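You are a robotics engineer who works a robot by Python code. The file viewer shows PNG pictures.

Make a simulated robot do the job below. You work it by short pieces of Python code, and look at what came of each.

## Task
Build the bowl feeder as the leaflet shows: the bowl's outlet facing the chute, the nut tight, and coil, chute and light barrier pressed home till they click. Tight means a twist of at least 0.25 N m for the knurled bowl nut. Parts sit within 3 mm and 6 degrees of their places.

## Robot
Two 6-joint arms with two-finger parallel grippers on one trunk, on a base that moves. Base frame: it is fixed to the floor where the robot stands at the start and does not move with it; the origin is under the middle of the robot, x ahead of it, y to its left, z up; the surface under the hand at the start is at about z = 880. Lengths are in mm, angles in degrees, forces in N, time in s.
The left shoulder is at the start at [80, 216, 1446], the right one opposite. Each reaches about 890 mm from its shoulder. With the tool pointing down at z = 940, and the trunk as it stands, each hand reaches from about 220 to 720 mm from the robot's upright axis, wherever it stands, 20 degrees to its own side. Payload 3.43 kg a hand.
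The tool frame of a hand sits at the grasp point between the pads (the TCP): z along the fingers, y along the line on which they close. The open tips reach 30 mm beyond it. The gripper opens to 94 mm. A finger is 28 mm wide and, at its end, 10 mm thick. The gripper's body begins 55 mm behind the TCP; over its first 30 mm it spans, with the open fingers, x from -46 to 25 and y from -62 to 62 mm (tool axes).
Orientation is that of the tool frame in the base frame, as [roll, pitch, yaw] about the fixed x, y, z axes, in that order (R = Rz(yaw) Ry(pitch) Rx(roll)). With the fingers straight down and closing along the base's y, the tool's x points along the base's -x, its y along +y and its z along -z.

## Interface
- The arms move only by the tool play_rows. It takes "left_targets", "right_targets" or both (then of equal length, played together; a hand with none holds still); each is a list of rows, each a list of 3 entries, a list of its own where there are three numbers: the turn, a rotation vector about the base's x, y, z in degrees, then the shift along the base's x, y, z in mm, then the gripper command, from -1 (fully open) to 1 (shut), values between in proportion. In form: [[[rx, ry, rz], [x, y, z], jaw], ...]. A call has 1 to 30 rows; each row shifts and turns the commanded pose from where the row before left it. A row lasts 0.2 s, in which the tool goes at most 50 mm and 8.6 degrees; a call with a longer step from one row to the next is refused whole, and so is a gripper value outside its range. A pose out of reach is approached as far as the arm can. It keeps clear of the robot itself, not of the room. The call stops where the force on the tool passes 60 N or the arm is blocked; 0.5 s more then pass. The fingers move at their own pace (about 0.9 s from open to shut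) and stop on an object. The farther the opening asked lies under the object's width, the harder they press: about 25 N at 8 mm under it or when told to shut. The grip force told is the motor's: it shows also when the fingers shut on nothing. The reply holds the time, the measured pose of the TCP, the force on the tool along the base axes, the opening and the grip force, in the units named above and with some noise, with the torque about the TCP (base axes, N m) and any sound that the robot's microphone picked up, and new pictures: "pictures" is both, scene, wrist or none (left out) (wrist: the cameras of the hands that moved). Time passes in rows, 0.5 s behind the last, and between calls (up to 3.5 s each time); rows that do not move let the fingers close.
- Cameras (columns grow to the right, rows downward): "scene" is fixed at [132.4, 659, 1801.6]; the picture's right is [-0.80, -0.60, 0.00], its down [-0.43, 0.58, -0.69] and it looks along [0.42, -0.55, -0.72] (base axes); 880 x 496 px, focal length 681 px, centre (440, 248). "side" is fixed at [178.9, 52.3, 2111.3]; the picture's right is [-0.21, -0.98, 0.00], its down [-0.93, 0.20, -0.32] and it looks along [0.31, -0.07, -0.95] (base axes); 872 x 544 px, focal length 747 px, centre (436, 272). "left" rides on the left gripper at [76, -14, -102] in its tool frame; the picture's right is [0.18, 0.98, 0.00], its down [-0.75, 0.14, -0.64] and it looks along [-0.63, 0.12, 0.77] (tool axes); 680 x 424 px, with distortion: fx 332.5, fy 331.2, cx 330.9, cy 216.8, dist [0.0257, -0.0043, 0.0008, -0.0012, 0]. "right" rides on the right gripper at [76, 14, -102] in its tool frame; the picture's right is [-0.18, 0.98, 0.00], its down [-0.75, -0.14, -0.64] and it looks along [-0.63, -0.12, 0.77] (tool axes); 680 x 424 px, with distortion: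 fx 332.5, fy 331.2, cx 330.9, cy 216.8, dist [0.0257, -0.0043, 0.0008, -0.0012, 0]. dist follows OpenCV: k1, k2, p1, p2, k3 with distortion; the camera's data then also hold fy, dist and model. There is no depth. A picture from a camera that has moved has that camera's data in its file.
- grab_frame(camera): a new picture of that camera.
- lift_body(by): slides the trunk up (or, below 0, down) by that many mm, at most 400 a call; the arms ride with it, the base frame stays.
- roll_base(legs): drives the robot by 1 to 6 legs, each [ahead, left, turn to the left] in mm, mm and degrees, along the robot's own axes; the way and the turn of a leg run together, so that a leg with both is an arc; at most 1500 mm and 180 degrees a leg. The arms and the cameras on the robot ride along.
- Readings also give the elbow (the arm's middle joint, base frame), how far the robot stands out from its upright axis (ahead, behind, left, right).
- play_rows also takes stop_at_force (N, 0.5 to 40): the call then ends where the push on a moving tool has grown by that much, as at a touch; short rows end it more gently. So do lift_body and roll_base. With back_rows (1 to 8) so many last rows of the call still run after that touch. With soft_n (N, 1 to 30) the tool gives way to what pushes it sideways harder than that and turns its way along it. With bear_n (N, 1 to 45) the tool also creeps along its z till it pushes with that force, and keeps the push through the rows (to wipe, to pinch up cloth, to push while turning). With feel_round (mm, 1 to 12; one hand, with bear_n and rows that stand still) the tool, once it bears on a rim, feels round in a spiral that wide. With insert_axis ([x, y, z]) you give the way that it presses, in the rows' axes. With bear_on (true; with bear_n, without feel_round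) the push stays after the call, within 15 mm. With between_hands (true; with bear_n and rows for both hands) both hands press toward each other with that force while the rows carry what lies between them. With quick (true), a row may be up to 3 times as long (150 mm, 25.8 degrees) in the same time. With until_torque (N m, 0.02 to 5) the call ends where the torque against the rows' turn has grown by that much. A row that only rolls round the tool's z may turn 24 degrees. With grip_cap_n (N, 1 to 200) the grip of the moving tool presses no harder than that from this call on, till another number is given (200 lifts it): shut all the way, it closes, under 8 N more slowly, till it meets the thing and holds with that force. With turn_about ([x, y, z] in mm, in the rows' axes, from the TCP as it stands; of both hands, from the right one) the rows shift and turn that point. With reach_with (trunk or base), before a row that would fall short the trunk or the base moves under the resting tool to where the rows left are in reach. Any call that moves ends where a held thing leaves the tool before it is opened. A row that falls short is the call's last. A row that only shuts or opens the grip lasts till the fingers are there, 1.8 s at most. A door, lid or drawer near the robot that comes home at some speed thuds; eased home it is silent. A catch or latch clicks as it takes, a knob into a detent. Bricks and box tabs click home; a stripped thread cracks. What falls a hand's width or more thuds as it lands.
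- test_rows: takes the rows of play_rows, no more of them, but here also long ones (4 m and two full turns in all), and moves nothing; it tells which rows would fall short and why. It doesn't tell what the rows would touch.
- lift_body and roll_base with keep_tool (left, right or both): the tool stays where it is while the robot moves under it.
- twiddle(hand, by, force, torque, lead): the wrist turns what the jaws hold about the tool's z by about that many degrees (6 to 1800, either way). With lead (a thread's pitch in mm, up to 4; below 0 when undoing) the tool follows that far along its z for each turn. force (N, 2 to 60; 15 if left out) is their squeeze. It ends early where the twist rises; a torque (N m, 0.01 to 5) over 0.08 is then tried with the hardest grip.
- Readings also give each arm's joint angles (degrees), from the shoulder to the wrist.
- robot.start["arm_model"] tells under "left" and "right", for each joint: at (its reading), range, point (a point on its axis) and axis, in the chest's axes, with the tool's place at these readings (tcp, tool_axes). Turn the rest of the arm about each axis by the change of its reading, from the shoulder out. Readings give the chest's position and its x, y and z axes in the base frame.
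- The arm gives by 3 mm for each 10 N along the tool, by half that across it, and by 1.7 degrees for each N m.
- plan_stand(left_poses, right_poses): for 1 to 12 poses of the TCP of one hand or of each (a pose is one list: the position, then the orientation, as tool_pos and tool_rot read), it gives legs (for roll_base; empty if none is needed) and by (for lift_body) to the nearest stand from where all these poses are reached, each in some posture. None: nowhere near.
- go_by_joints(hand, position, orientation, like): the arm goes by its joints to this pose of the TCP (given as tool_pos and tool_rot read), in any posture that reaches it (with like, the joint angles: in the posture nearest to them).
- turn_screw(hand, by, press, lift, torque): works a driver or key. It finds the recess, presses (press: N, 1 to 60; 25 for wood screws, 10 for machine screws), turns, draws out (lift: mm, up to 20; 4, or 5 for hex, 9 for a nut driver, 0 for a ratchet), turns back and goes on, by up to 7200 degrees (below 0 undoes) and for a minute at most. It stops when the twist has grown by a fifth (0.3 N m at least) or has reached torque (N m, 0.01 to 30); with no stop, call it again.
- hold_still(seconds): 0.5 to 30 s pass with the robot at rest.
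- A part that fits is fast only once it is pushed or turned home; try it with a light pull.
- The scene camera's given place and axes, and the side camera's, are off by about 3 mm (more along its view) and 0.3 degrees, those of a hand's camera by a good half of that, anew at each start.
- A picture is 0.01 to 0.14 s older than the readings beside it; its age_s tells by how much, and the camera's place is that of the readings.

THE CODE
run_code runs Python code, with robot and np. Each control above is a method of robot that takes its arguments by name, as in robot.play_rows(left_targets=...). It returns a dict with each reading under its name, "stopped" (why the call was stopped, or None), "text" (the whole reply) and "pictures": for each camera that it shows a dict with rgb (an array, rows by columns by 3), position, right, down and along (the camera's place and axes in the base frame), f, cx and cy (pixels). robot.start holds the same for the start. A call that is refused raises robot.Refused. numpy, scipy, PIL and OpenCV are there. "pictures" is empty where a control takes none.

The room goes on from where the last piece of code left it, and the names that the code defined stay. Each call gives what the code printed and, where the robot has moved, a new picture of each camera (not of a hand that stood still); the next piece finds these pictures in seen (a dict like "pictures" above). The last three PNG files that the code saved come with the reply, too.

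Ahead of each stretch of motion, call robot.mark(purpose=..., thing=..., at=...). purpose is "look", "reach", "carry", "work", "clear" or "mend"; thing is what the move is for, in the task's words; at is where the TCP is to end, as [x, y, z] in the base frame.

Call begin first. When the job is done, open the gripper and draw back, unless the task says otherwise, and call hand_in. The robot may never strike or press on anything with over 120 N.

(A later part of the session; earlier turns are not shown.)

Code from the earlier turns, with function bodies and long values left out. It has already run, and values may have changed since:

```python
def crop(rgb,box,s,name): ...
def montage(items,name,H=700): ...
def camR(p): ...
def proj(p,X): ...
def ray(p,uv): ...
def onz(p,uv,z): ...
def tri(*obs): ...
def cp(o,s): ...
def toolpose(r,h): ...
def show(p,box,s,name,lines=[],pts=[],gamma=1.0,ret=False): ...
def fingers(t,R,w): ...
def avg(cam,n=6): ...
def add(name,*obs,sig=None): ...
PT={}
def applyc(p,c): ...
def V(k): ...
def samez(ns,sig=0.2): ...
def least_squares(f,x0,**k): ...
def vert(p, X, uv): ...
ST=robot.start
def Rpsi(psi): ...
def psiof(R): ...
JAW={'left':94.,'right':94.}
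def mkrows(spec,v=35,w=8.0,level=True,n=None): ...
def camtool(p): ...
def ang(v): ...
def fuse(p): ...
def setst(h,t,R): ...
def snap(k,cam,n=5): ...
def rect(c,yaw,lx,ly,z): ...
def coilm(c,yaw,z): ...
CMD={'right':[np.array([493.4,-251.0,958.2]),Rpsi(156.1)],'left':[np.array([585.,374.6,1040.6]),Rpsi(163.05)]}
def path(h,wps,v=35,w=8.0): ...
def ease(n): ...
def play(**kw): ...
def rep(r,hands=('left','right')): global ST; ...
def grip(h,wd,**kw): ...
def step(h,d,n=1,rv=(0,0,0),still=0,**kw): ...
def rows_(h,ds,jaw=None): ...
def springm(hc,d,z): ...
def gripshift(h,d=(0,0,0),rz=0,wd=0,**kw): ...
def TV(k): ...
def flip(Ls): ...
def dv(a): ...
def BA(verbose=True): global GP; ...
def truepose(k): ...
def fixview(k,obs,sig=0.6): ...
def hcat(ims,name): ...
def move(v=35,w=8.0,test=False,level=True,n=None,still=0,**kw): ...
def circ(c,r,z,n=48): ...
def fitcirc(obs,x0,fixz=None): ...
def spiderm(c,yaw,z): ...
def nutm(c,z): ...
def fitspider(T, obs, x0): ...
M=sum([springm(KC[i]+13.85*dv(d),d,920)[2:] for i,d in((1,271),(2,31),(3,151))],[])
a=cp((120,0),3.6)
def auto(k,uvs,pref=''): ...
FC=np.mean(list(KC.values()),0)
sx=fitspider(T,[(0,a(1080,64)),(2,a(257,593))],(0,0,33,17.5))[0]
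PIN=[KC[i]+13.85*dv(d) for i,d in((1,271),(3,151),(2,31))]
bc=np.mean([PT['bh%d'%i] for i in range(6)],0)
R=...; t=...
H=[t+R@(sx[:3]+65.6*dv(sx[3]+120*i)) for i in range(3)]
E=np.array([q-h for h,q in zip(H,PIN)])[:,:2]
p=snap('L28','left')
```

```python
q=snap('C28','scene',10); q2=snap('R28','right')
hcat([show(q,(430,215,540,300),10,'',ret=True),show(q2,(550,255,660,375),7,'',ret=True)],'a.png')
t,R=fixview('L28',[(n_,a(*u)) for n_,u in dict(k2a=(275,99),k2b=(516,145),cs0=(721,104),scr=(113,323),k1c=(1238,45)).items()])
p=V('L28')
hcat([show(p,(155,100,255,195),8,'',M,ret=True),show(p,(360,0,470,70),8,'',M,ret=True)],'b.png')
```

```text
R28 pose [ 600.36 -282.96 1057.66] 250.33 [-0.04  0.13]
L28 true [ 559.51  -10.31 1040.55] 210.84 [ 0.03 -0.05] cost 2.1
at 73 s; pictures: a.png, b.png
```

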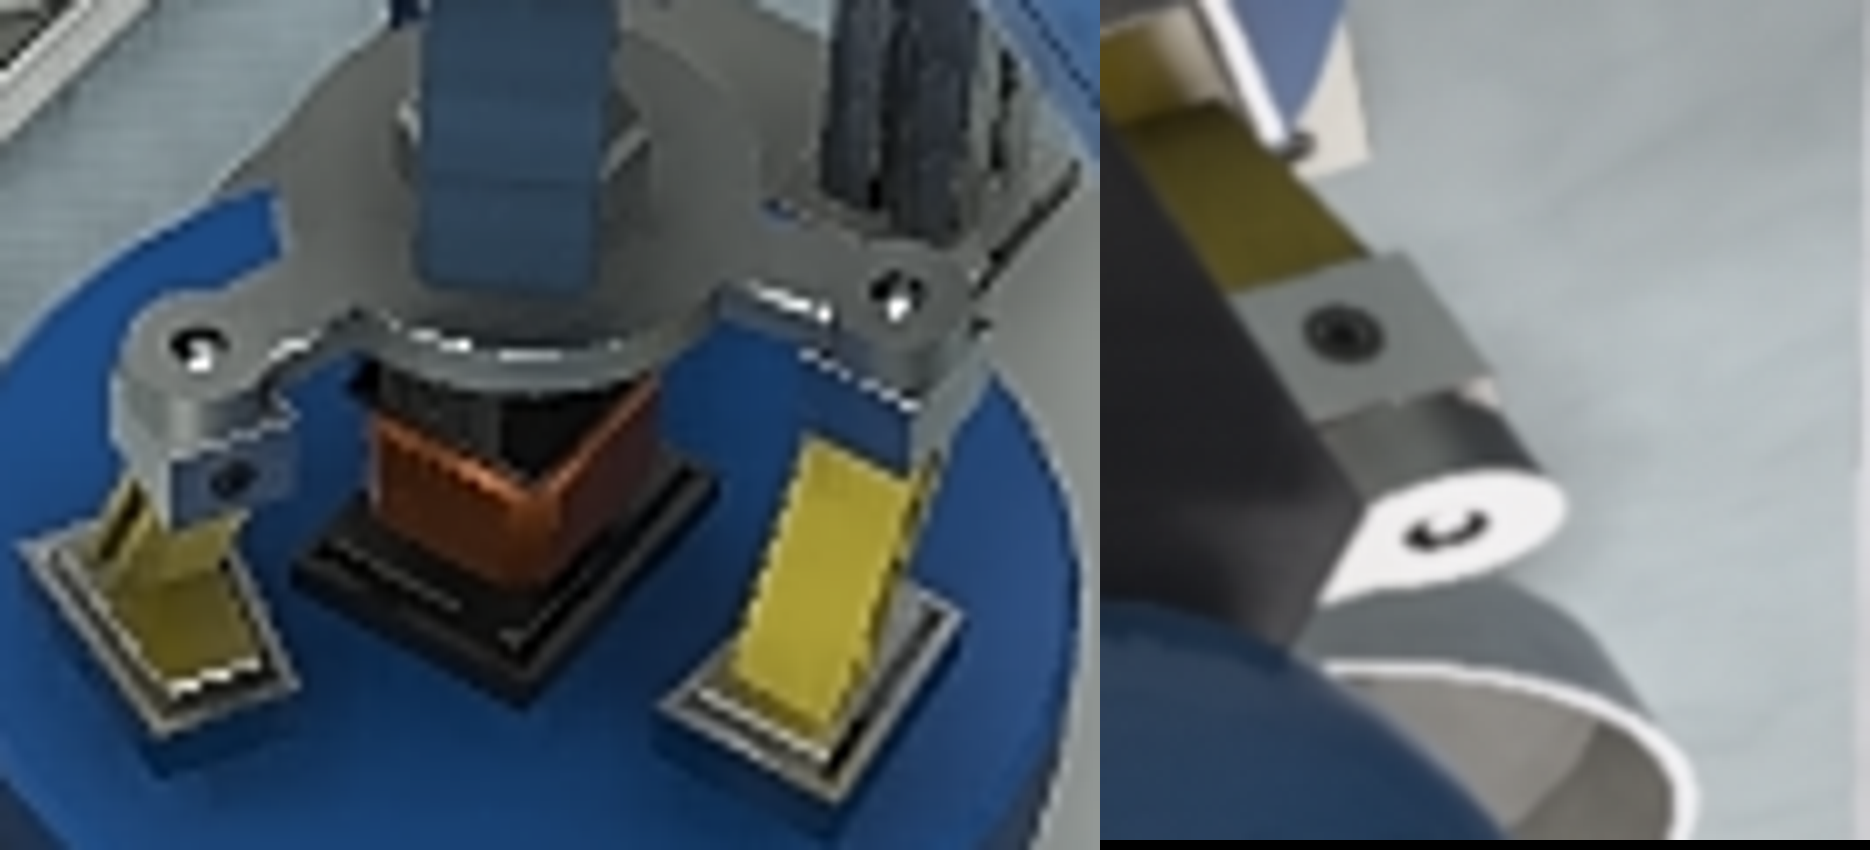

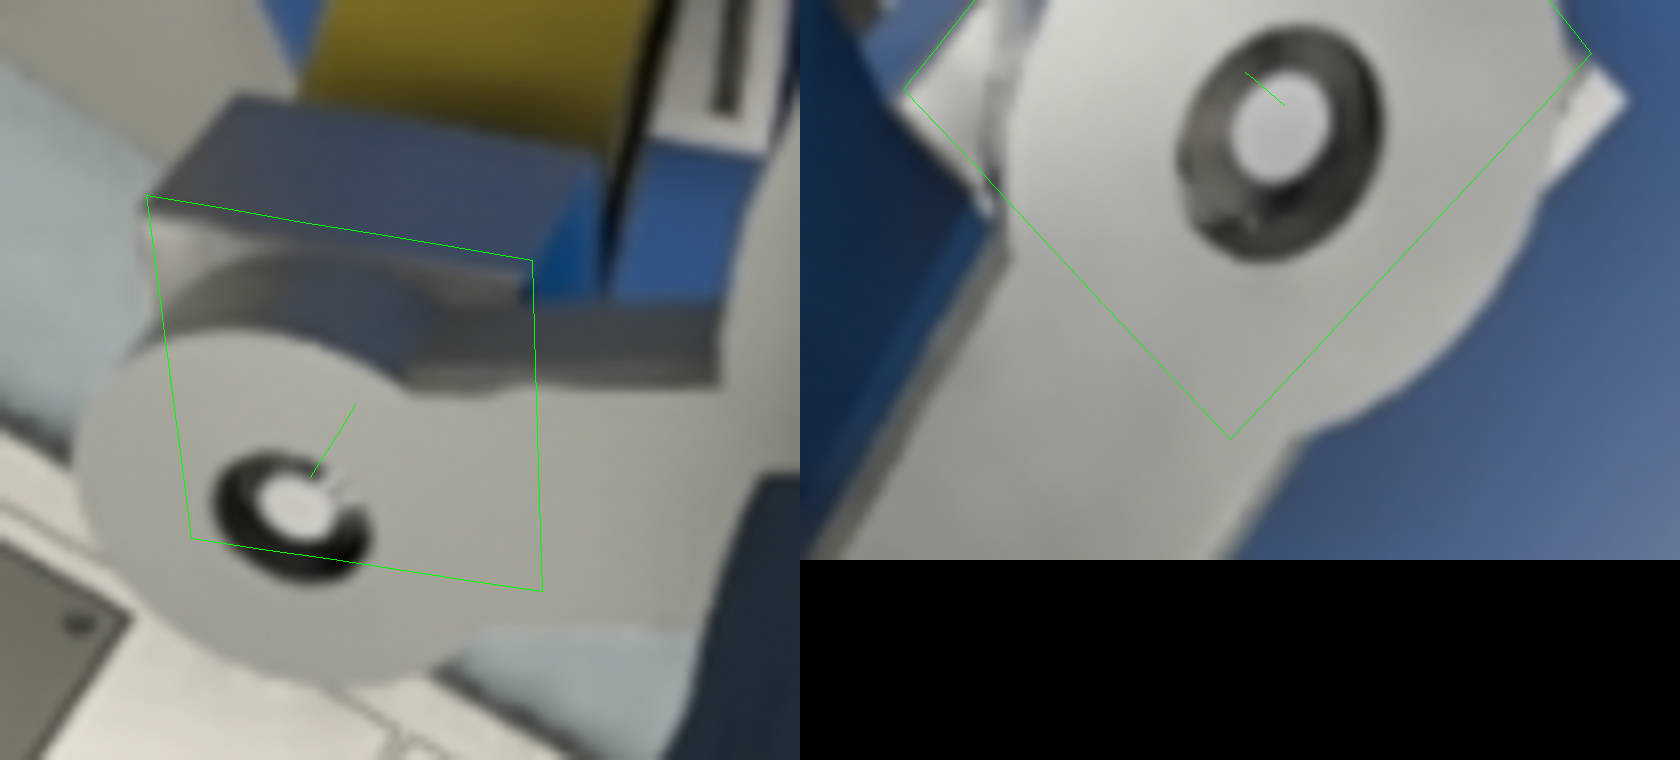

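```python
b=cp((155,100),8); X=onz(p,b(720,387),1008.1); print(X,vert(p,X,b(722,303)))
X=onz(p,b(408,392),1008.1); print(X,vert(p,X,b(445,310)))
print(fitcirc([(p,b(*u)) for u in [(80,440),(150,345),(240,327),(340,352),(100,560),(220,660),(360,688),(460,645)]],(602,-58,12,1008),1008.1))
for z in (996,998,1000): print(z,[round(np.linalg.norm(onz(p,b(*u),z)[:2]-onz(p,b(292,518),1008.1)[:2]),1) for u in [(200,275),(290,254),(380,272)]])
print('hex top',vert(p,onz(p,a(797,433),1008.1),a(797,480)),'stud',vert(p,(t+R@sx[:3]),a(762,727)))
b2=cp((550-1100/7,255),7); q2=V('R28'); X=onz(q2,b2(1446,528),1008.1); print(X,H[0]); 
show(q2,(550,255,660,375),9,'a.png',[circ(X,12,1008.1),circ(X,12,998),rect(X,271,23.5,21.7,998),rect(X,271,23.5,21.7,980)])
```

```text
[ 580.18  -44.07 1008.1 ] (np.float64(999.2), np.float64(3.74))
[ 592.12  -57.02 1008.1 ] (np.float64(998.7), np.float64(1.25))
(array([ 604.15,  -58.19,   12.07, 1008.  ]), np.float64(0.19626258904853225))
996 [np.float64(11.6), np.float64(10.9), np.float64(10.5)]
998 [np.float64(11.9), np.float64(11.8), np.float64(11.7)]
1000 [np.float64(12.4), np.float64(12.8), np.float64(12.9)]
hex top (np.float64(1020.5), np.float64(0.74)) stud (np.float64(1039.5), np.float64(0.13))
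[ 495.12  -24.62 1008.1 ] [ 494.72  -25.67 1015.46]
at 73 s; pictures: a.png
```

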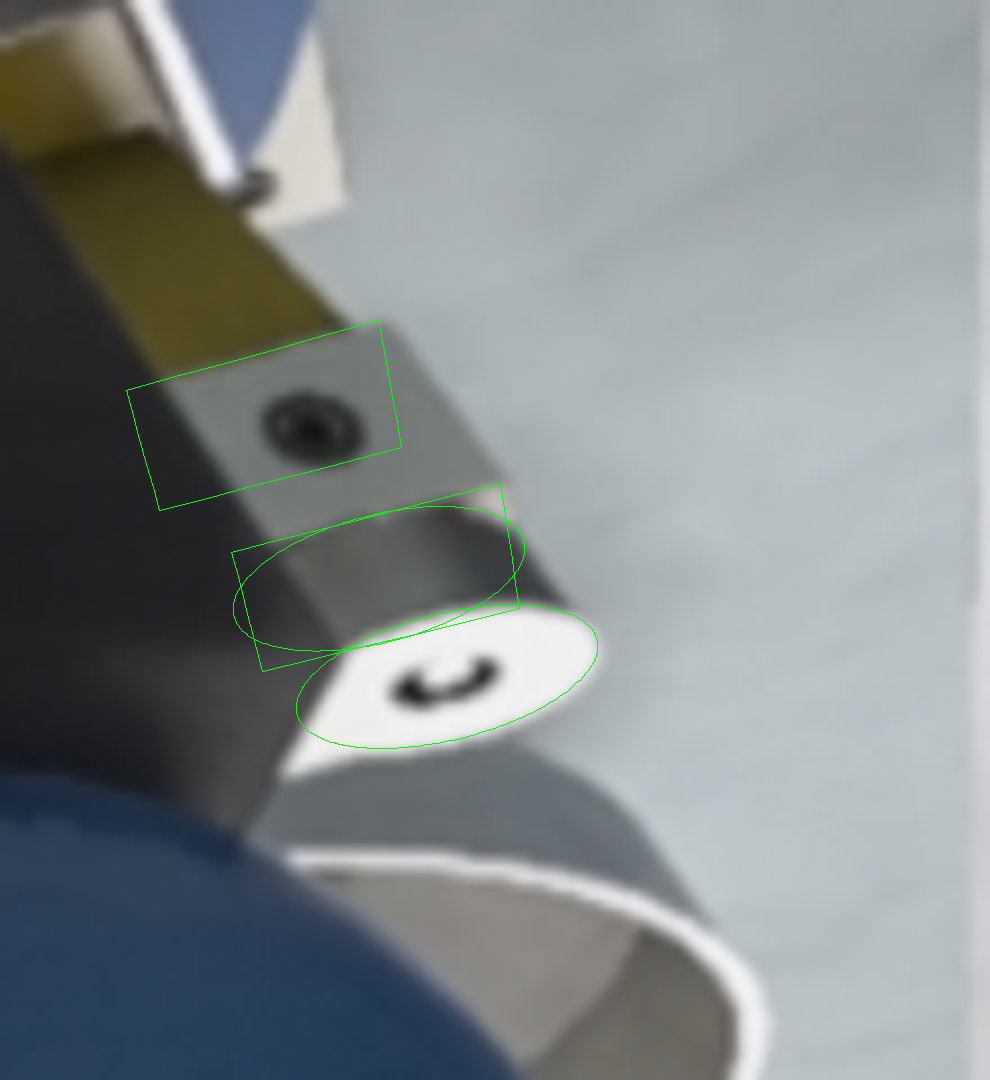

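```python
CMD['left']=[np.array([558.3,-10.6,1040.5]),Rpsi(210.8)]
robot.mark(purpose='clear',thing='spider (bowl carrier)',at=[558,-10,1080])
grip('left',54)
robot.mark(purpose='reach',thing='bowl',at=[bc[0],bc[1],917])
move(left=[((558,-8,1074),209,58),((548,90,1080),178,66),((534,228,1025),136,66),((bc[0],bc[1],975),126.8,66),((bc[0],bc[1],932),126.8,66)],v=35)
p=snap('L29','left'); snap('S29','side'); snap('C29','scene')
def hexm(c,yaw,r,z): return [np.array([c[0],c[1],z])+r*dv(yaw+60*i) for i in range(7)]
show(p,(200,40,470,260),5.5,'a.png',[hexm(bc,6.8,21,893.8),hexm(bc,6.8,28.3,893.8),hexm(bc,6.8,28.3,886)],gamma=1.6)
hcat([show(V('S29'),(365,215,485,330),7,'',spiderm(FC,193.2,1000),ret=True),show(V('C29'),(420,185,545,300),7,'',spiderm(FC,193.2,1000),ret=True)],'b.png')
```

```text
t 73.3 stopped None {'left_mean force': [-1.05, -0.11, 0.24], 'right_mean force': [0.11, 0.1, -0.72]} chest [-15.4, 1.3, 1503.2]
  left [ 559.4  -10.5 1039.5] psi 210.8 tilt [-0.09 -0.05] dev [ 1.1  0.1 -1. ] F [0.2, 0.2, -0.1] T [0.03, 0.08, 0.01] w 54.0 g 0.3
t 77.2 stopped None {} chest [-15.3, 1.5, 1503.2]
  left [532.6 245.5 933.2] psi 126.9 tilt [-0.02 -0.14] dev [0.07 0.14 1.2 ] F [0.2, 0.1, 0.0] T [-0.02, 0.0, -0.01] w 65.6 g 0.1
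L29 pose [532.45 245.77 932.74] 126.88 [-0.04 -0.14]
at 77 s; pictures: scene, left, side, a.png, b.png
```

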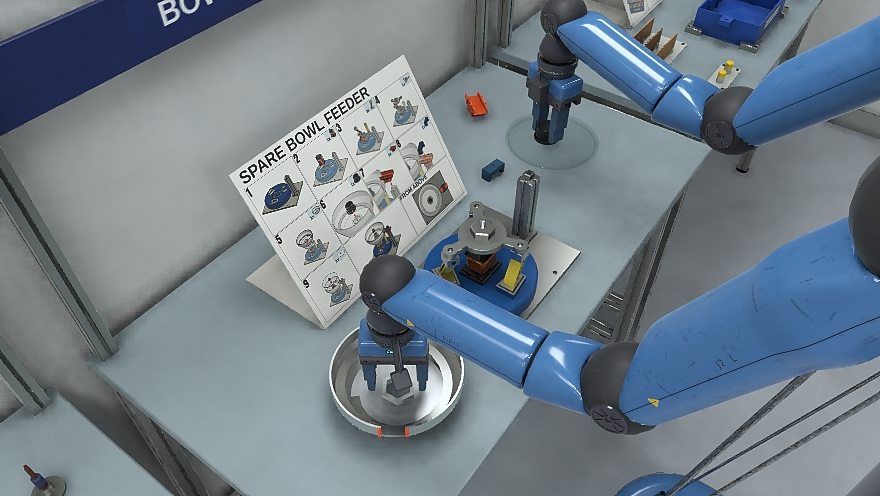

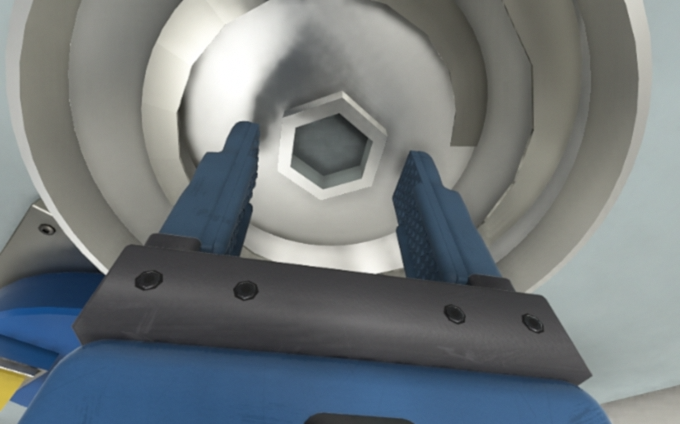

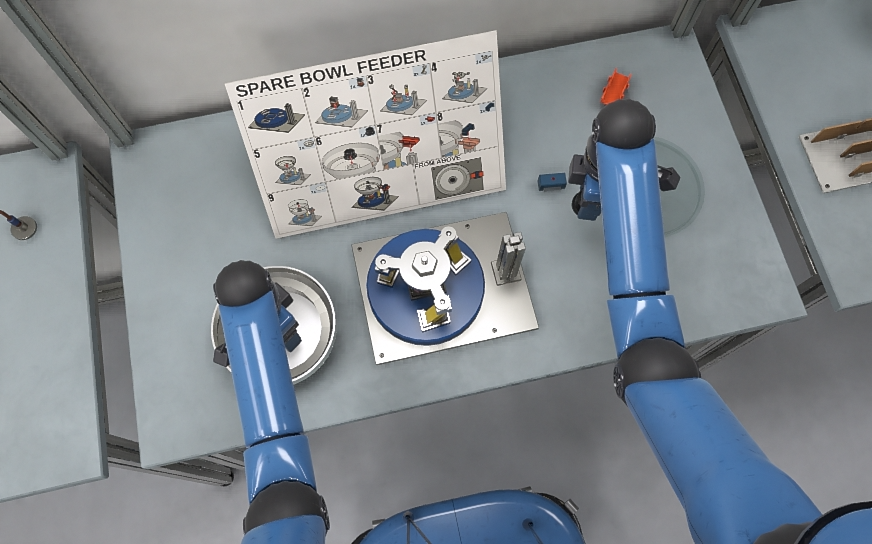

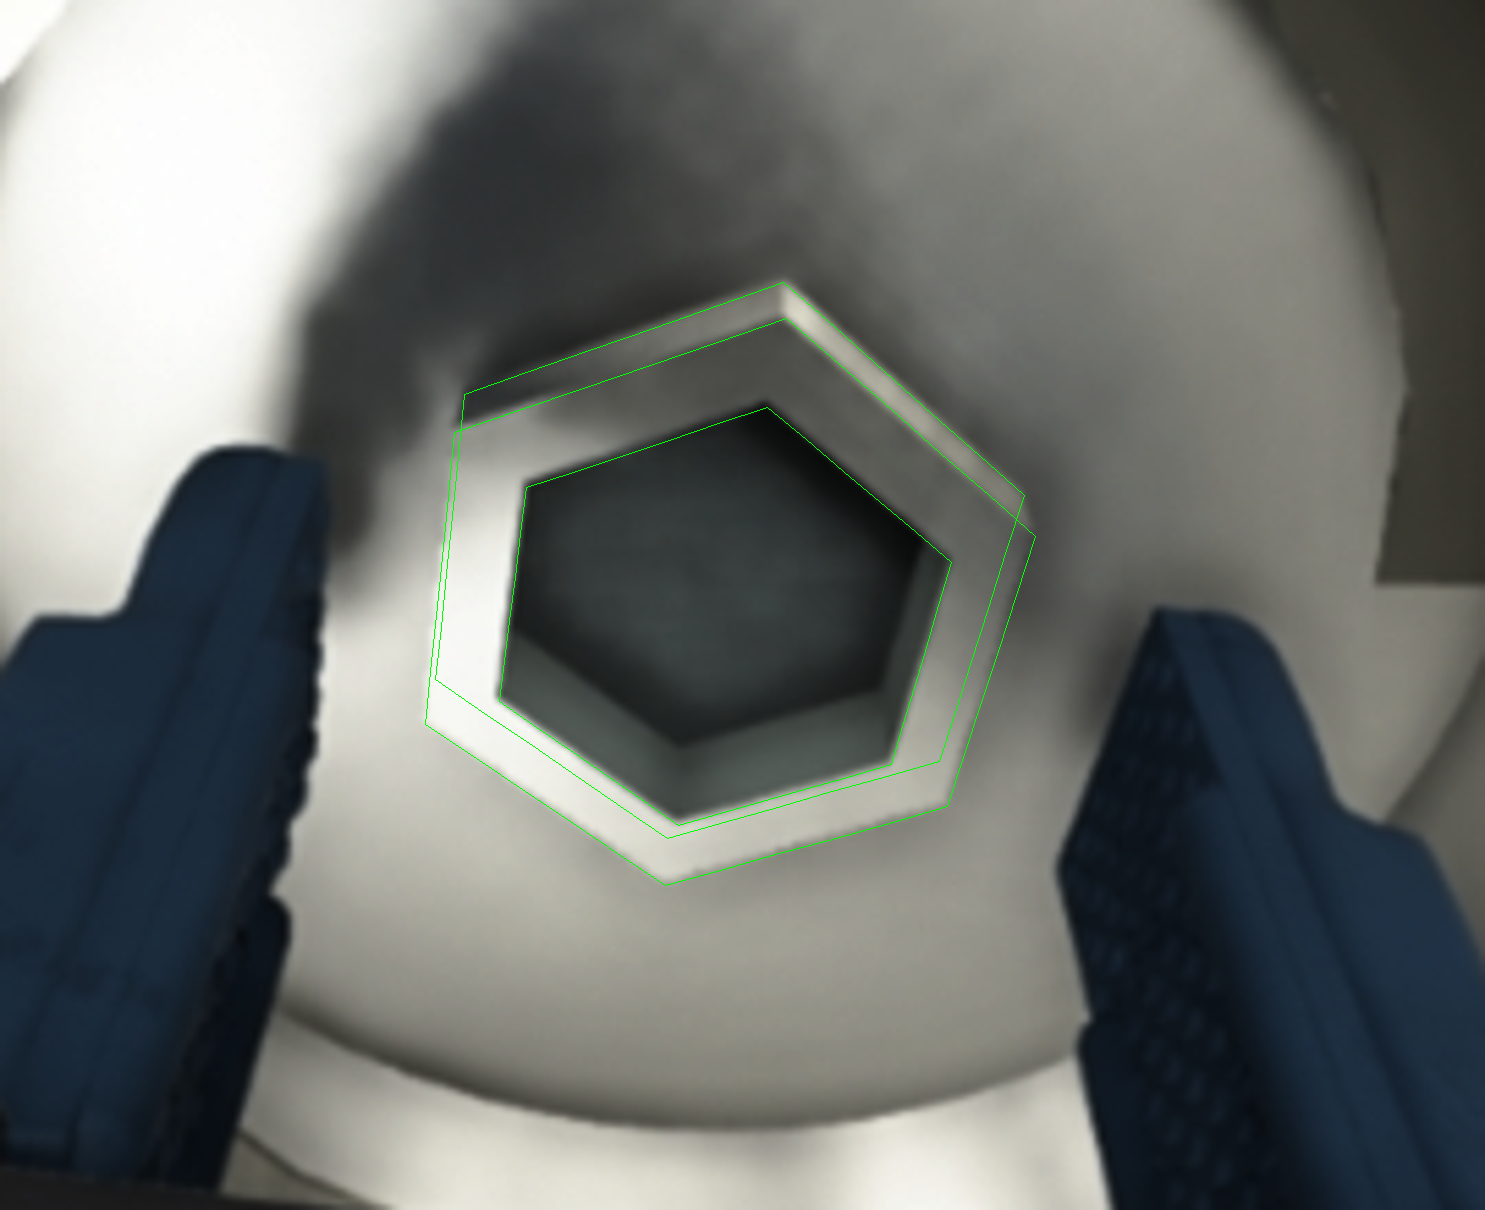

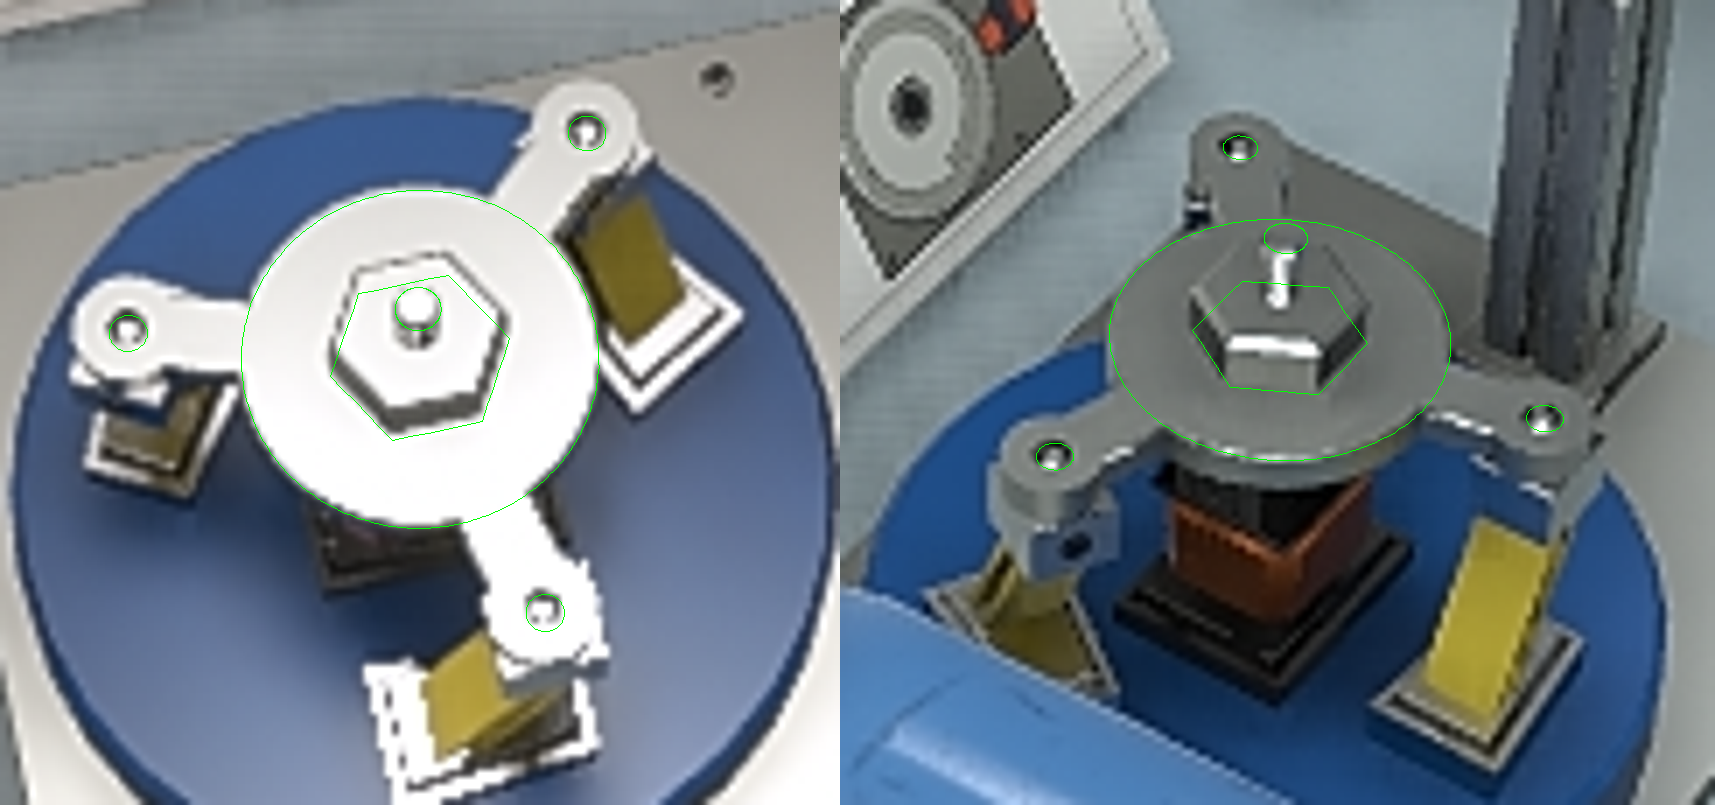

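```python
JAW['left']=62
r=rep(play(**rows_('left',[(0,0,-5),(0,0,-5),(0,0,-3.5),(0,0,-1.5)]),stop_at_force=5),['left'])
grip('left',0)
snap('L30','left')
assert 46<ST['left_width']<51
robot.mark(purpose='carry',thing='bowl',at=[FC[0],FC[1],1045])
move(left=[((bc[0],bc[1],950),128),((bc[0]+2,bc[1]-3,985),138)],v=18)
snap('L31','left')
hcat([show(TV(k),(200,40,470,260),3.2,'',flip([hexm((0,0),0,21,-23.7),hexm((0,0),0,28.3,-23.7)]),gamma=1.6,ret=True) for k in('L30','L31')],'a.png')
```

```text
t 78.5 stopped None {} chest [-15.4, 1.5, 1503.2]
  left [533.3 245.2 917.2] psi 126.9 tilt [-0.02 -0.14] dev [ 0.77 -0.16  0.2 ] F [-0.9, -0.3, -0.1] T [-0.01, -0.04, 0.0] w 61.7 g 0.1
t 79.7 stopped None {'left_mean force': [-0.45, 0.06, 0.82], 'right_mean force': [-0.15, 0.14, -0.4]} chest [-15.7, 1.4, 1503.2]
  left [533.7 245.  917.3] psi 126.9 tilt [-0.02 -0.14] dev [ 1.17 -0.36  0.3 ] F [-1.2, 0.0, 0.7] T [0.02, -0.22, 0.01] w 48.8 g 24.6
L30 pose [532.96 245.61 917.75] 126.87 [-0.02 -0.14]
t 82.0 stopped None {} chest [-13.9, 0.2, 1503.8]
  left [535.1 245.3 984.5] psi 137.9 tilt [-0.19 -0.36] dev [ 0.57  2.94 -0.5 ] F [0.2, -0.7, -5.3] T [-0.02, 0.0, -0.01] w 48.8 g 24.9
L31 pose [534.38 245.3  984.86] 137.9 [-0.24 -0.35]
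at 82 s; pictures: scene, left, side, a.png
```

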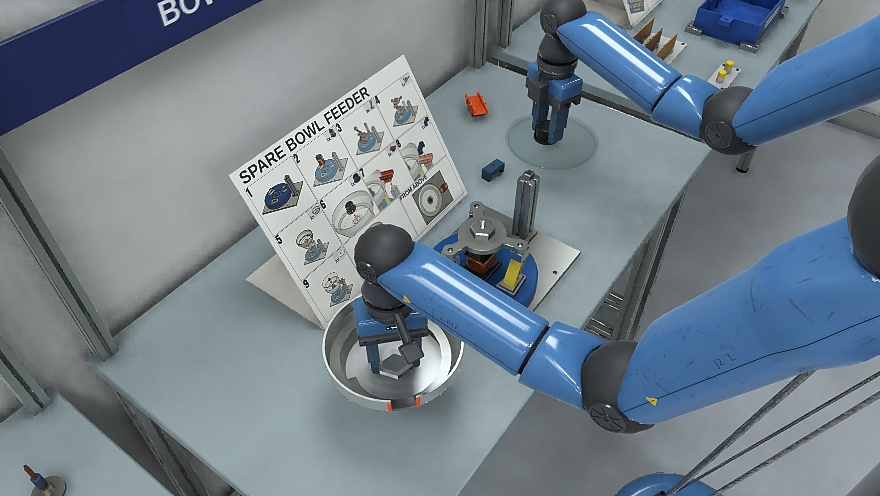

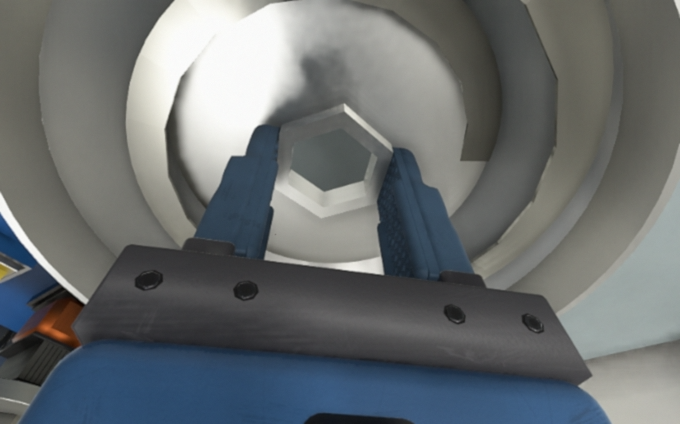

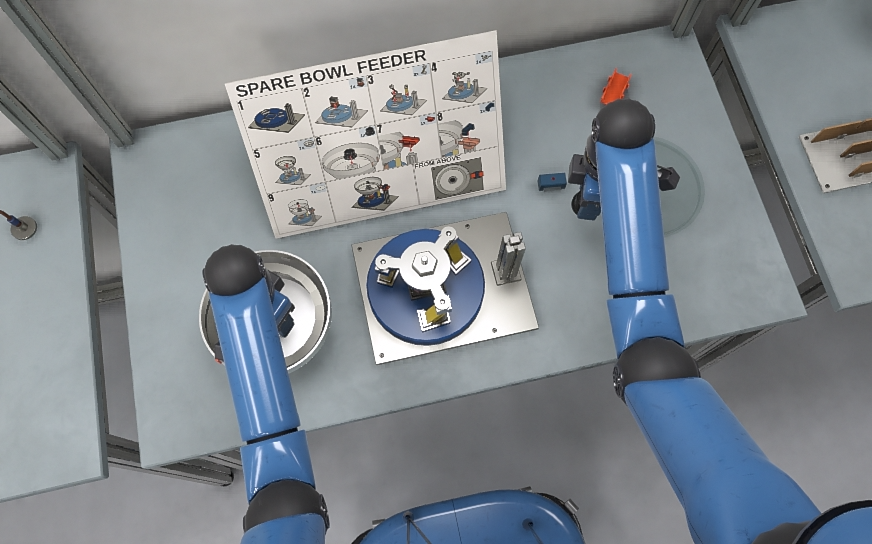

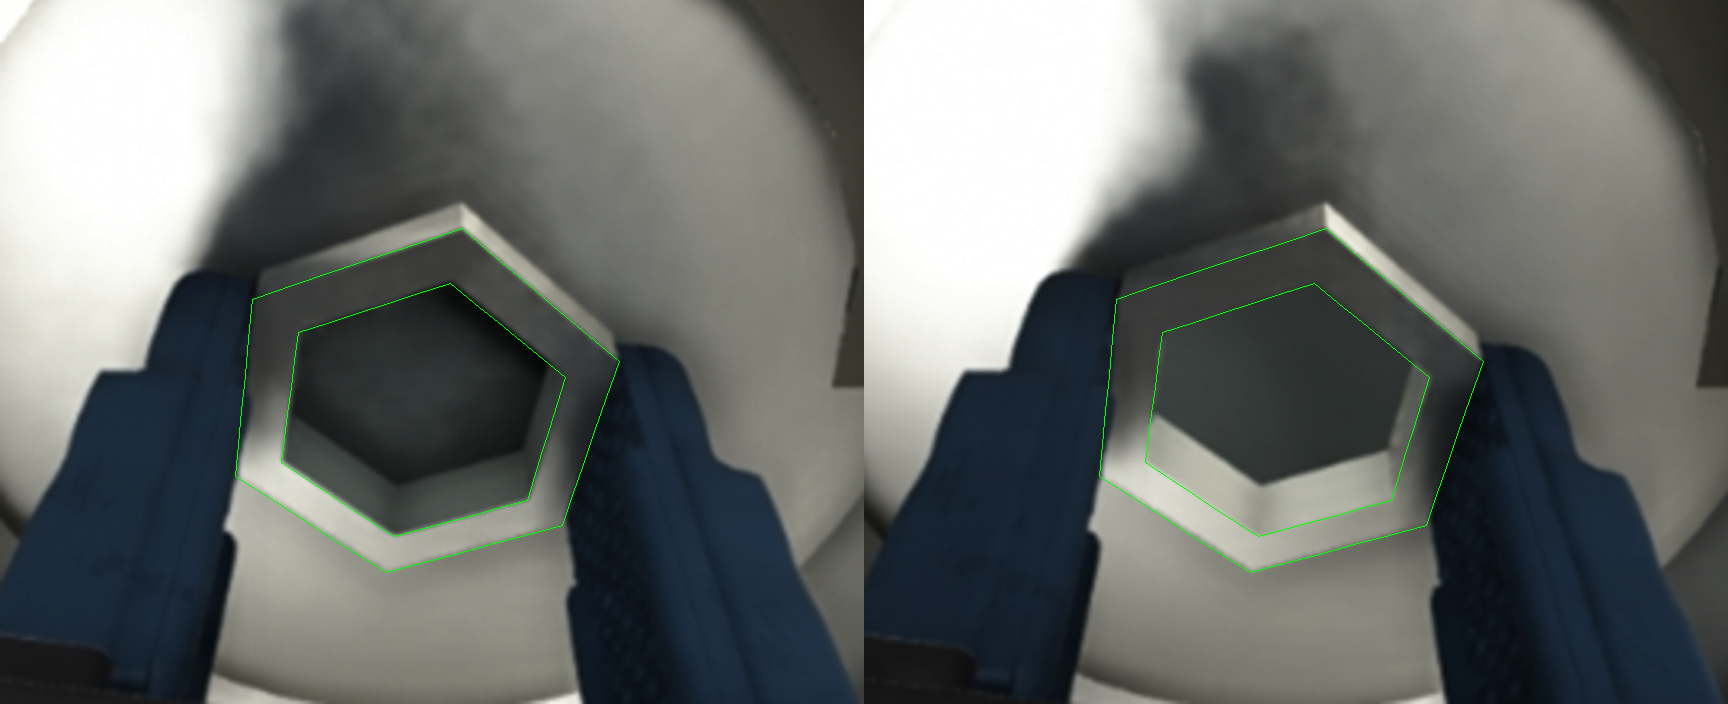

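```python
wp=[((541,228,1045),160),((551,165,1082),195),((557,70,1092),238),((FC[0]+0.2,FC[1]+4,1090),269),((FC[0]+0.2,FC[1],1064),270.8)]
move(left=wp,v=26,w=7,test=True)
rows=mkrows({'left':wp},26,7); print(CMD['left'][0]+np.cumsum([x[1] for x in rows['left_targets']],0))
```

```text
23 every row is in reach
[[ 535.24  241.71  992.95]
 [ 536.74  239.39 1009.36]
 [ 538.74  234.74 1028.71]
 [ 540.71  228.91 1043.38]
 [ 542.75  221.24 1053.75]
 [ 544.89  210.4  1062.9 ]
 [ 547.01  197.4  1070.66]
 [ 548.95  183.31 1076.79]
 [ 550.58  169.19 1081.08]
 [ 551.88  155.57 1083.78]
 [ 553.12  141.39 1086.16]
 [ 554.27  126.67 1088.23]
 [ 555.28  111.52 1089.92]
 [ 556.12   96.03 1091.16]
 [ 556.74   80.32 1091.86]
 [ 557.11   64.16 1091.99]
 [ 557.4    44.89 1091.88]
 [ 557.65   24.61 1091.59]
 [ 557.82    6.81 1091.06]
 [ 557.9    -5.04 1090.23]
 [ 557.9    -9.07 1080.63]
 [ 557.9   -10.32 1067.7 ]
 [ 557.9   -10.53 1064.  ]]
at 82 s; pictures: scene, side
```

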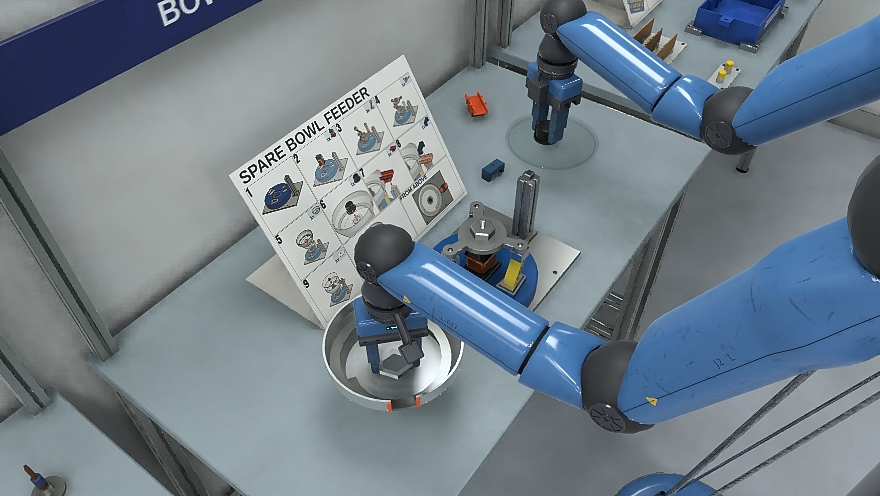

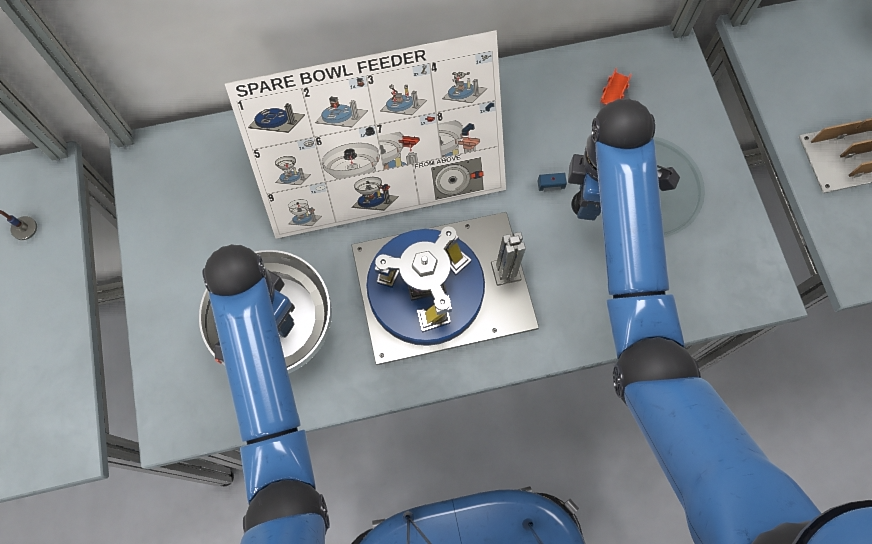

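```python
CMD['left'][0]+=[0.3,0.3,0.3]
move(left=wp,v=26,w=7,still=1)
p=snap('L32','left'); snap('C32','scene'); snap('R32','right')
show(p,(240,80,430,240),8,'a.png',[hexm(FC,30.8,20.5,1020.5),hexm(FC,30.8,18.8,1022),circ(FC,4.5,1040),circ(FC,5,1022)],gamma=1.0)
show(p,(240,80,430,240),8,'b.png',gamma=1.0)
```

```text
t 86.9 stopped None {} chest [-13.7, -0.3, 1503.7]
  left [ 556.3  -11.1 1064.5] psi 270.7 tilt [ 0.  -0.3] dev [-1.6  -0.57  0.5 ] F [0.5, 0.0, -5.9] T [0.0, -0.01, -0.01] w 48.8 g 25.1
L32 pose [ 556.21  -10.88 1064.87] 270.69 [ 0.04 -0.32]
R32 pose [ 601.27 -282.68 1056.07] 250.34 [-0.07  0.1 ]
at 87 s; pictures: scene, left, side, a.png, b.png
```

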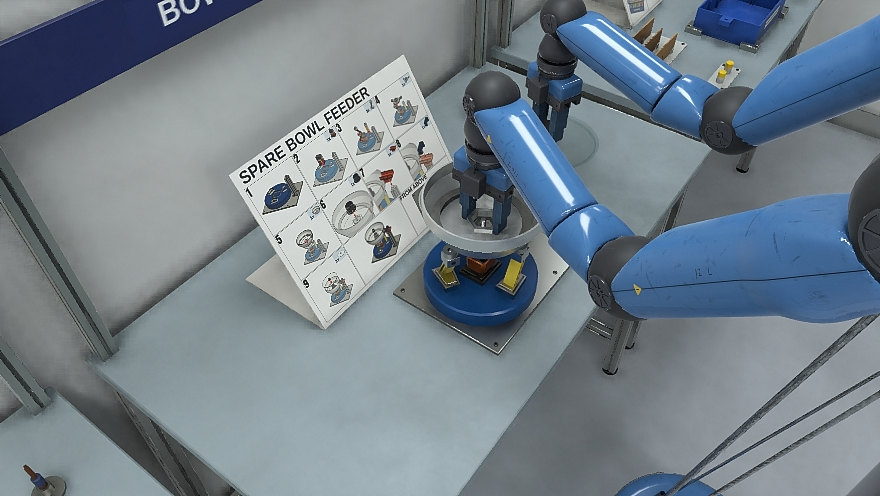

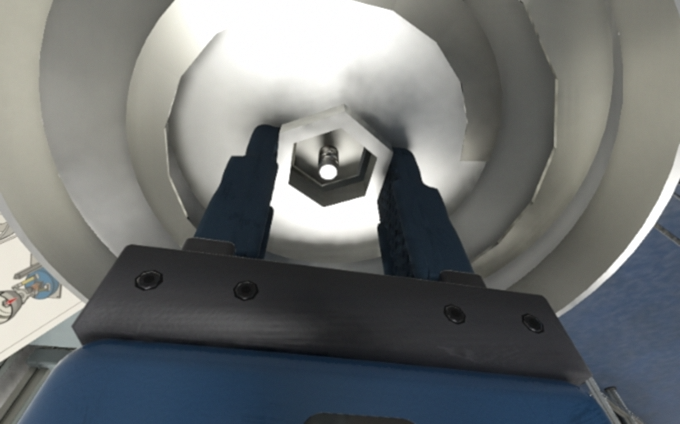

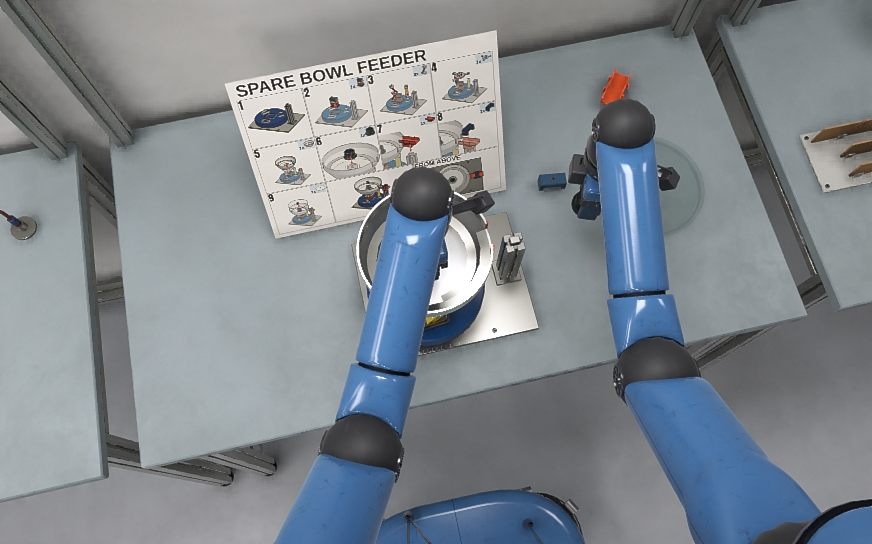

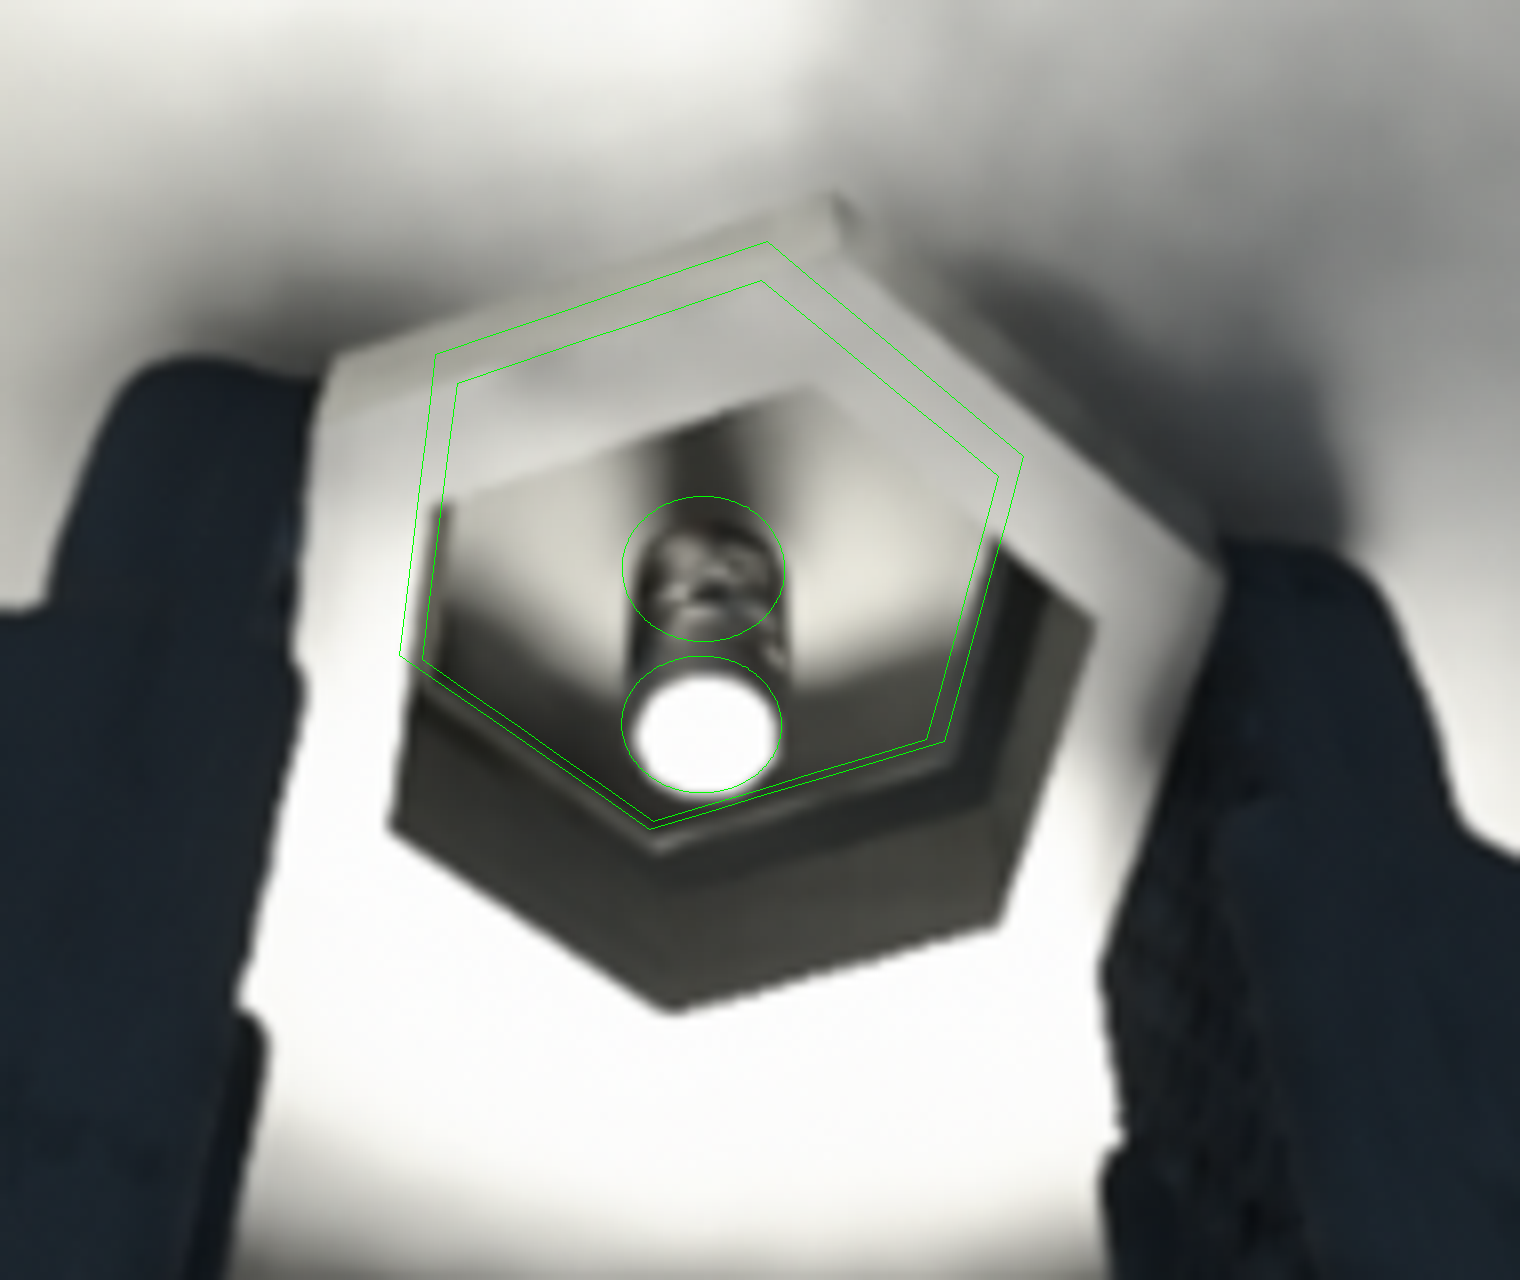

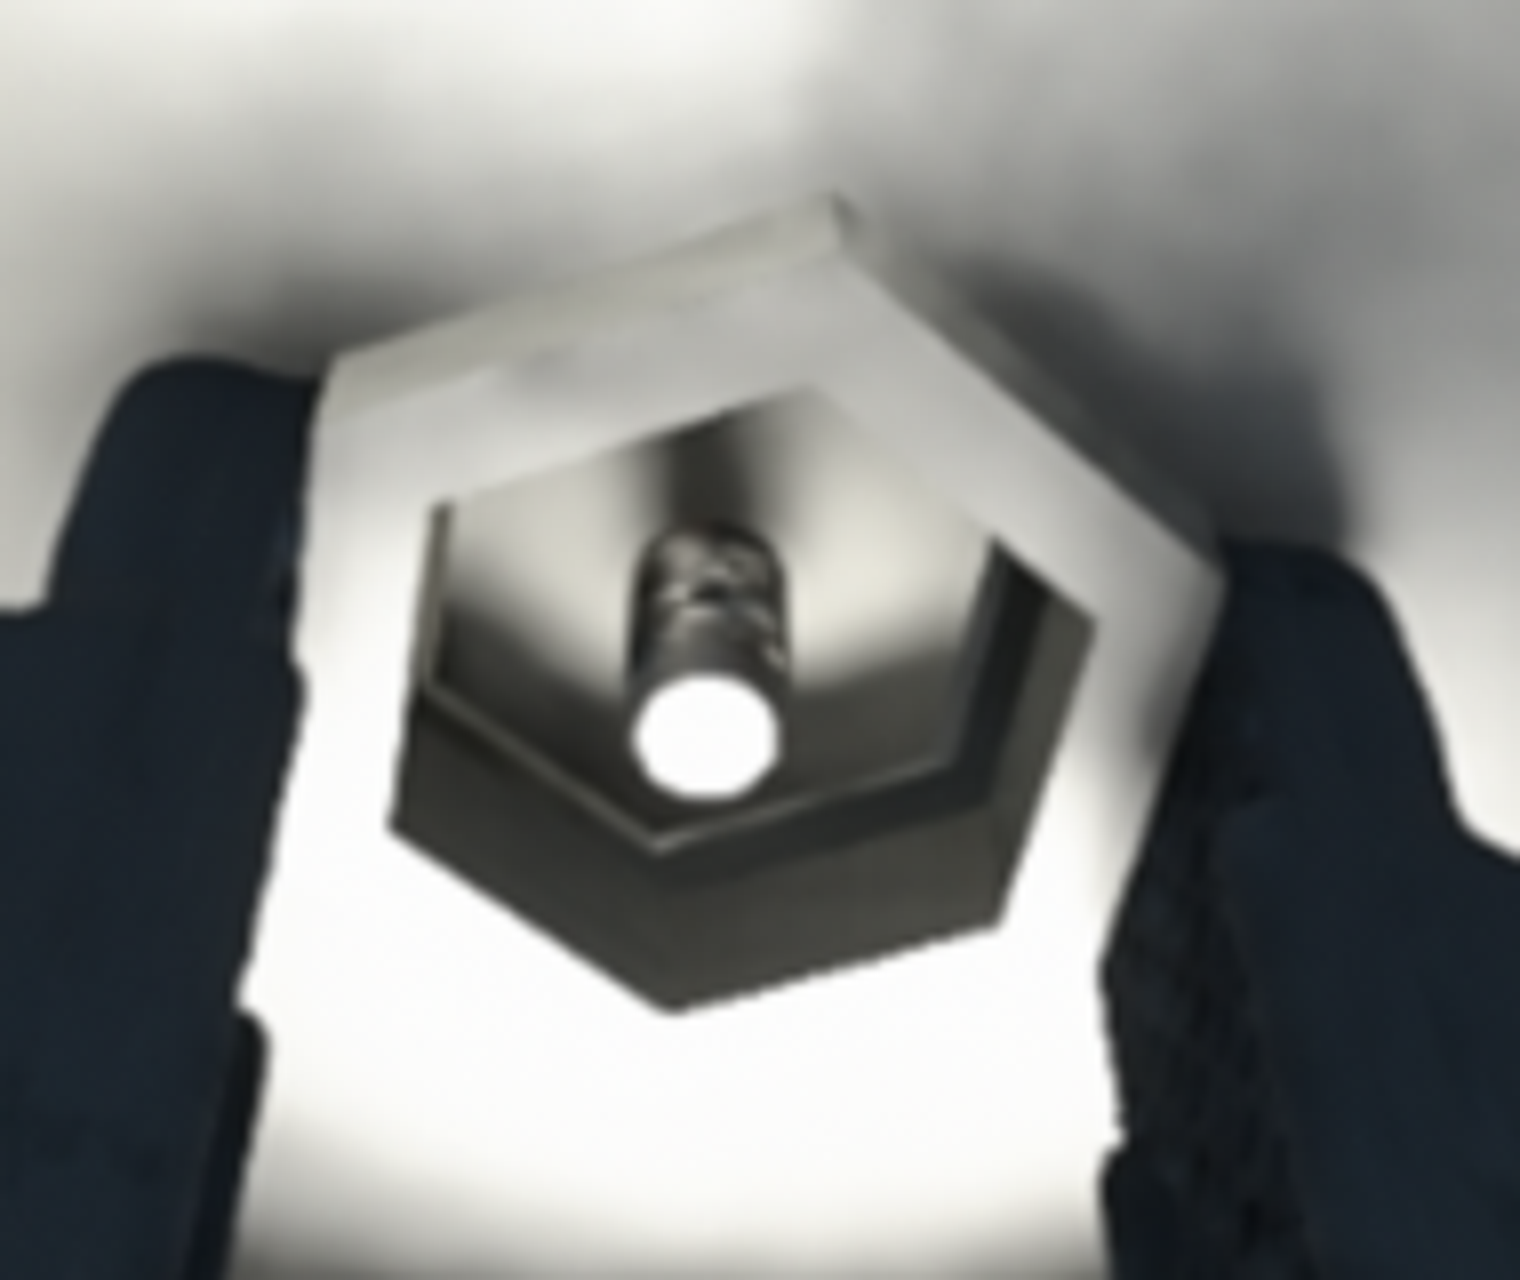

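```python
a=cp((240,80),8); p=V('L32'); t,R=truepose('L32')
hub=np.array([onz(p,a(*u),t[2]-23.7) for u in [(808,381),(1099,620),(1001,926),(668,1018),(385,828),(432,503)]]); print(hub.mean(0),np.linalg.norm(hub-hub.mean(0),axis=1),[round(ang(x-hub.mean(0))%60,1) for x in hub])
st=onz(p,a(706,737),1039.7); print('stud',st)
hx=np.array([onz(p,a(*u),1020.5) for u in [(420,686),(657,858),(955,766)]]); c_=hx[0]+hx[2]-hx[1]; print('hex',c_,np.linalg.norm(hx-c_,axis=1),ang(hx[0]-hx[2]),(hx[0]+hx[2])/2-10.3*dv(90.8))
```

```text
[ 556.13  -11.46 1041.17] [20.91 20.96 20.99 20.99 21.01 20.9 ] [np.float64(30.8), np.float64(30.2), np.float64(30.5), np.float64(30.6), np.float64(30.0), np.float64(30.2)]
stud [ 557.29   -9.66 1039.7 ]
hex [ 555.93   -9.05 1020.5 ] [20.97 21.21 20.04] 1.3544521126553828 [ 556.36   -8.75 1020.5 ]
at 87 s; pictures: none, as the robot has not moved
```

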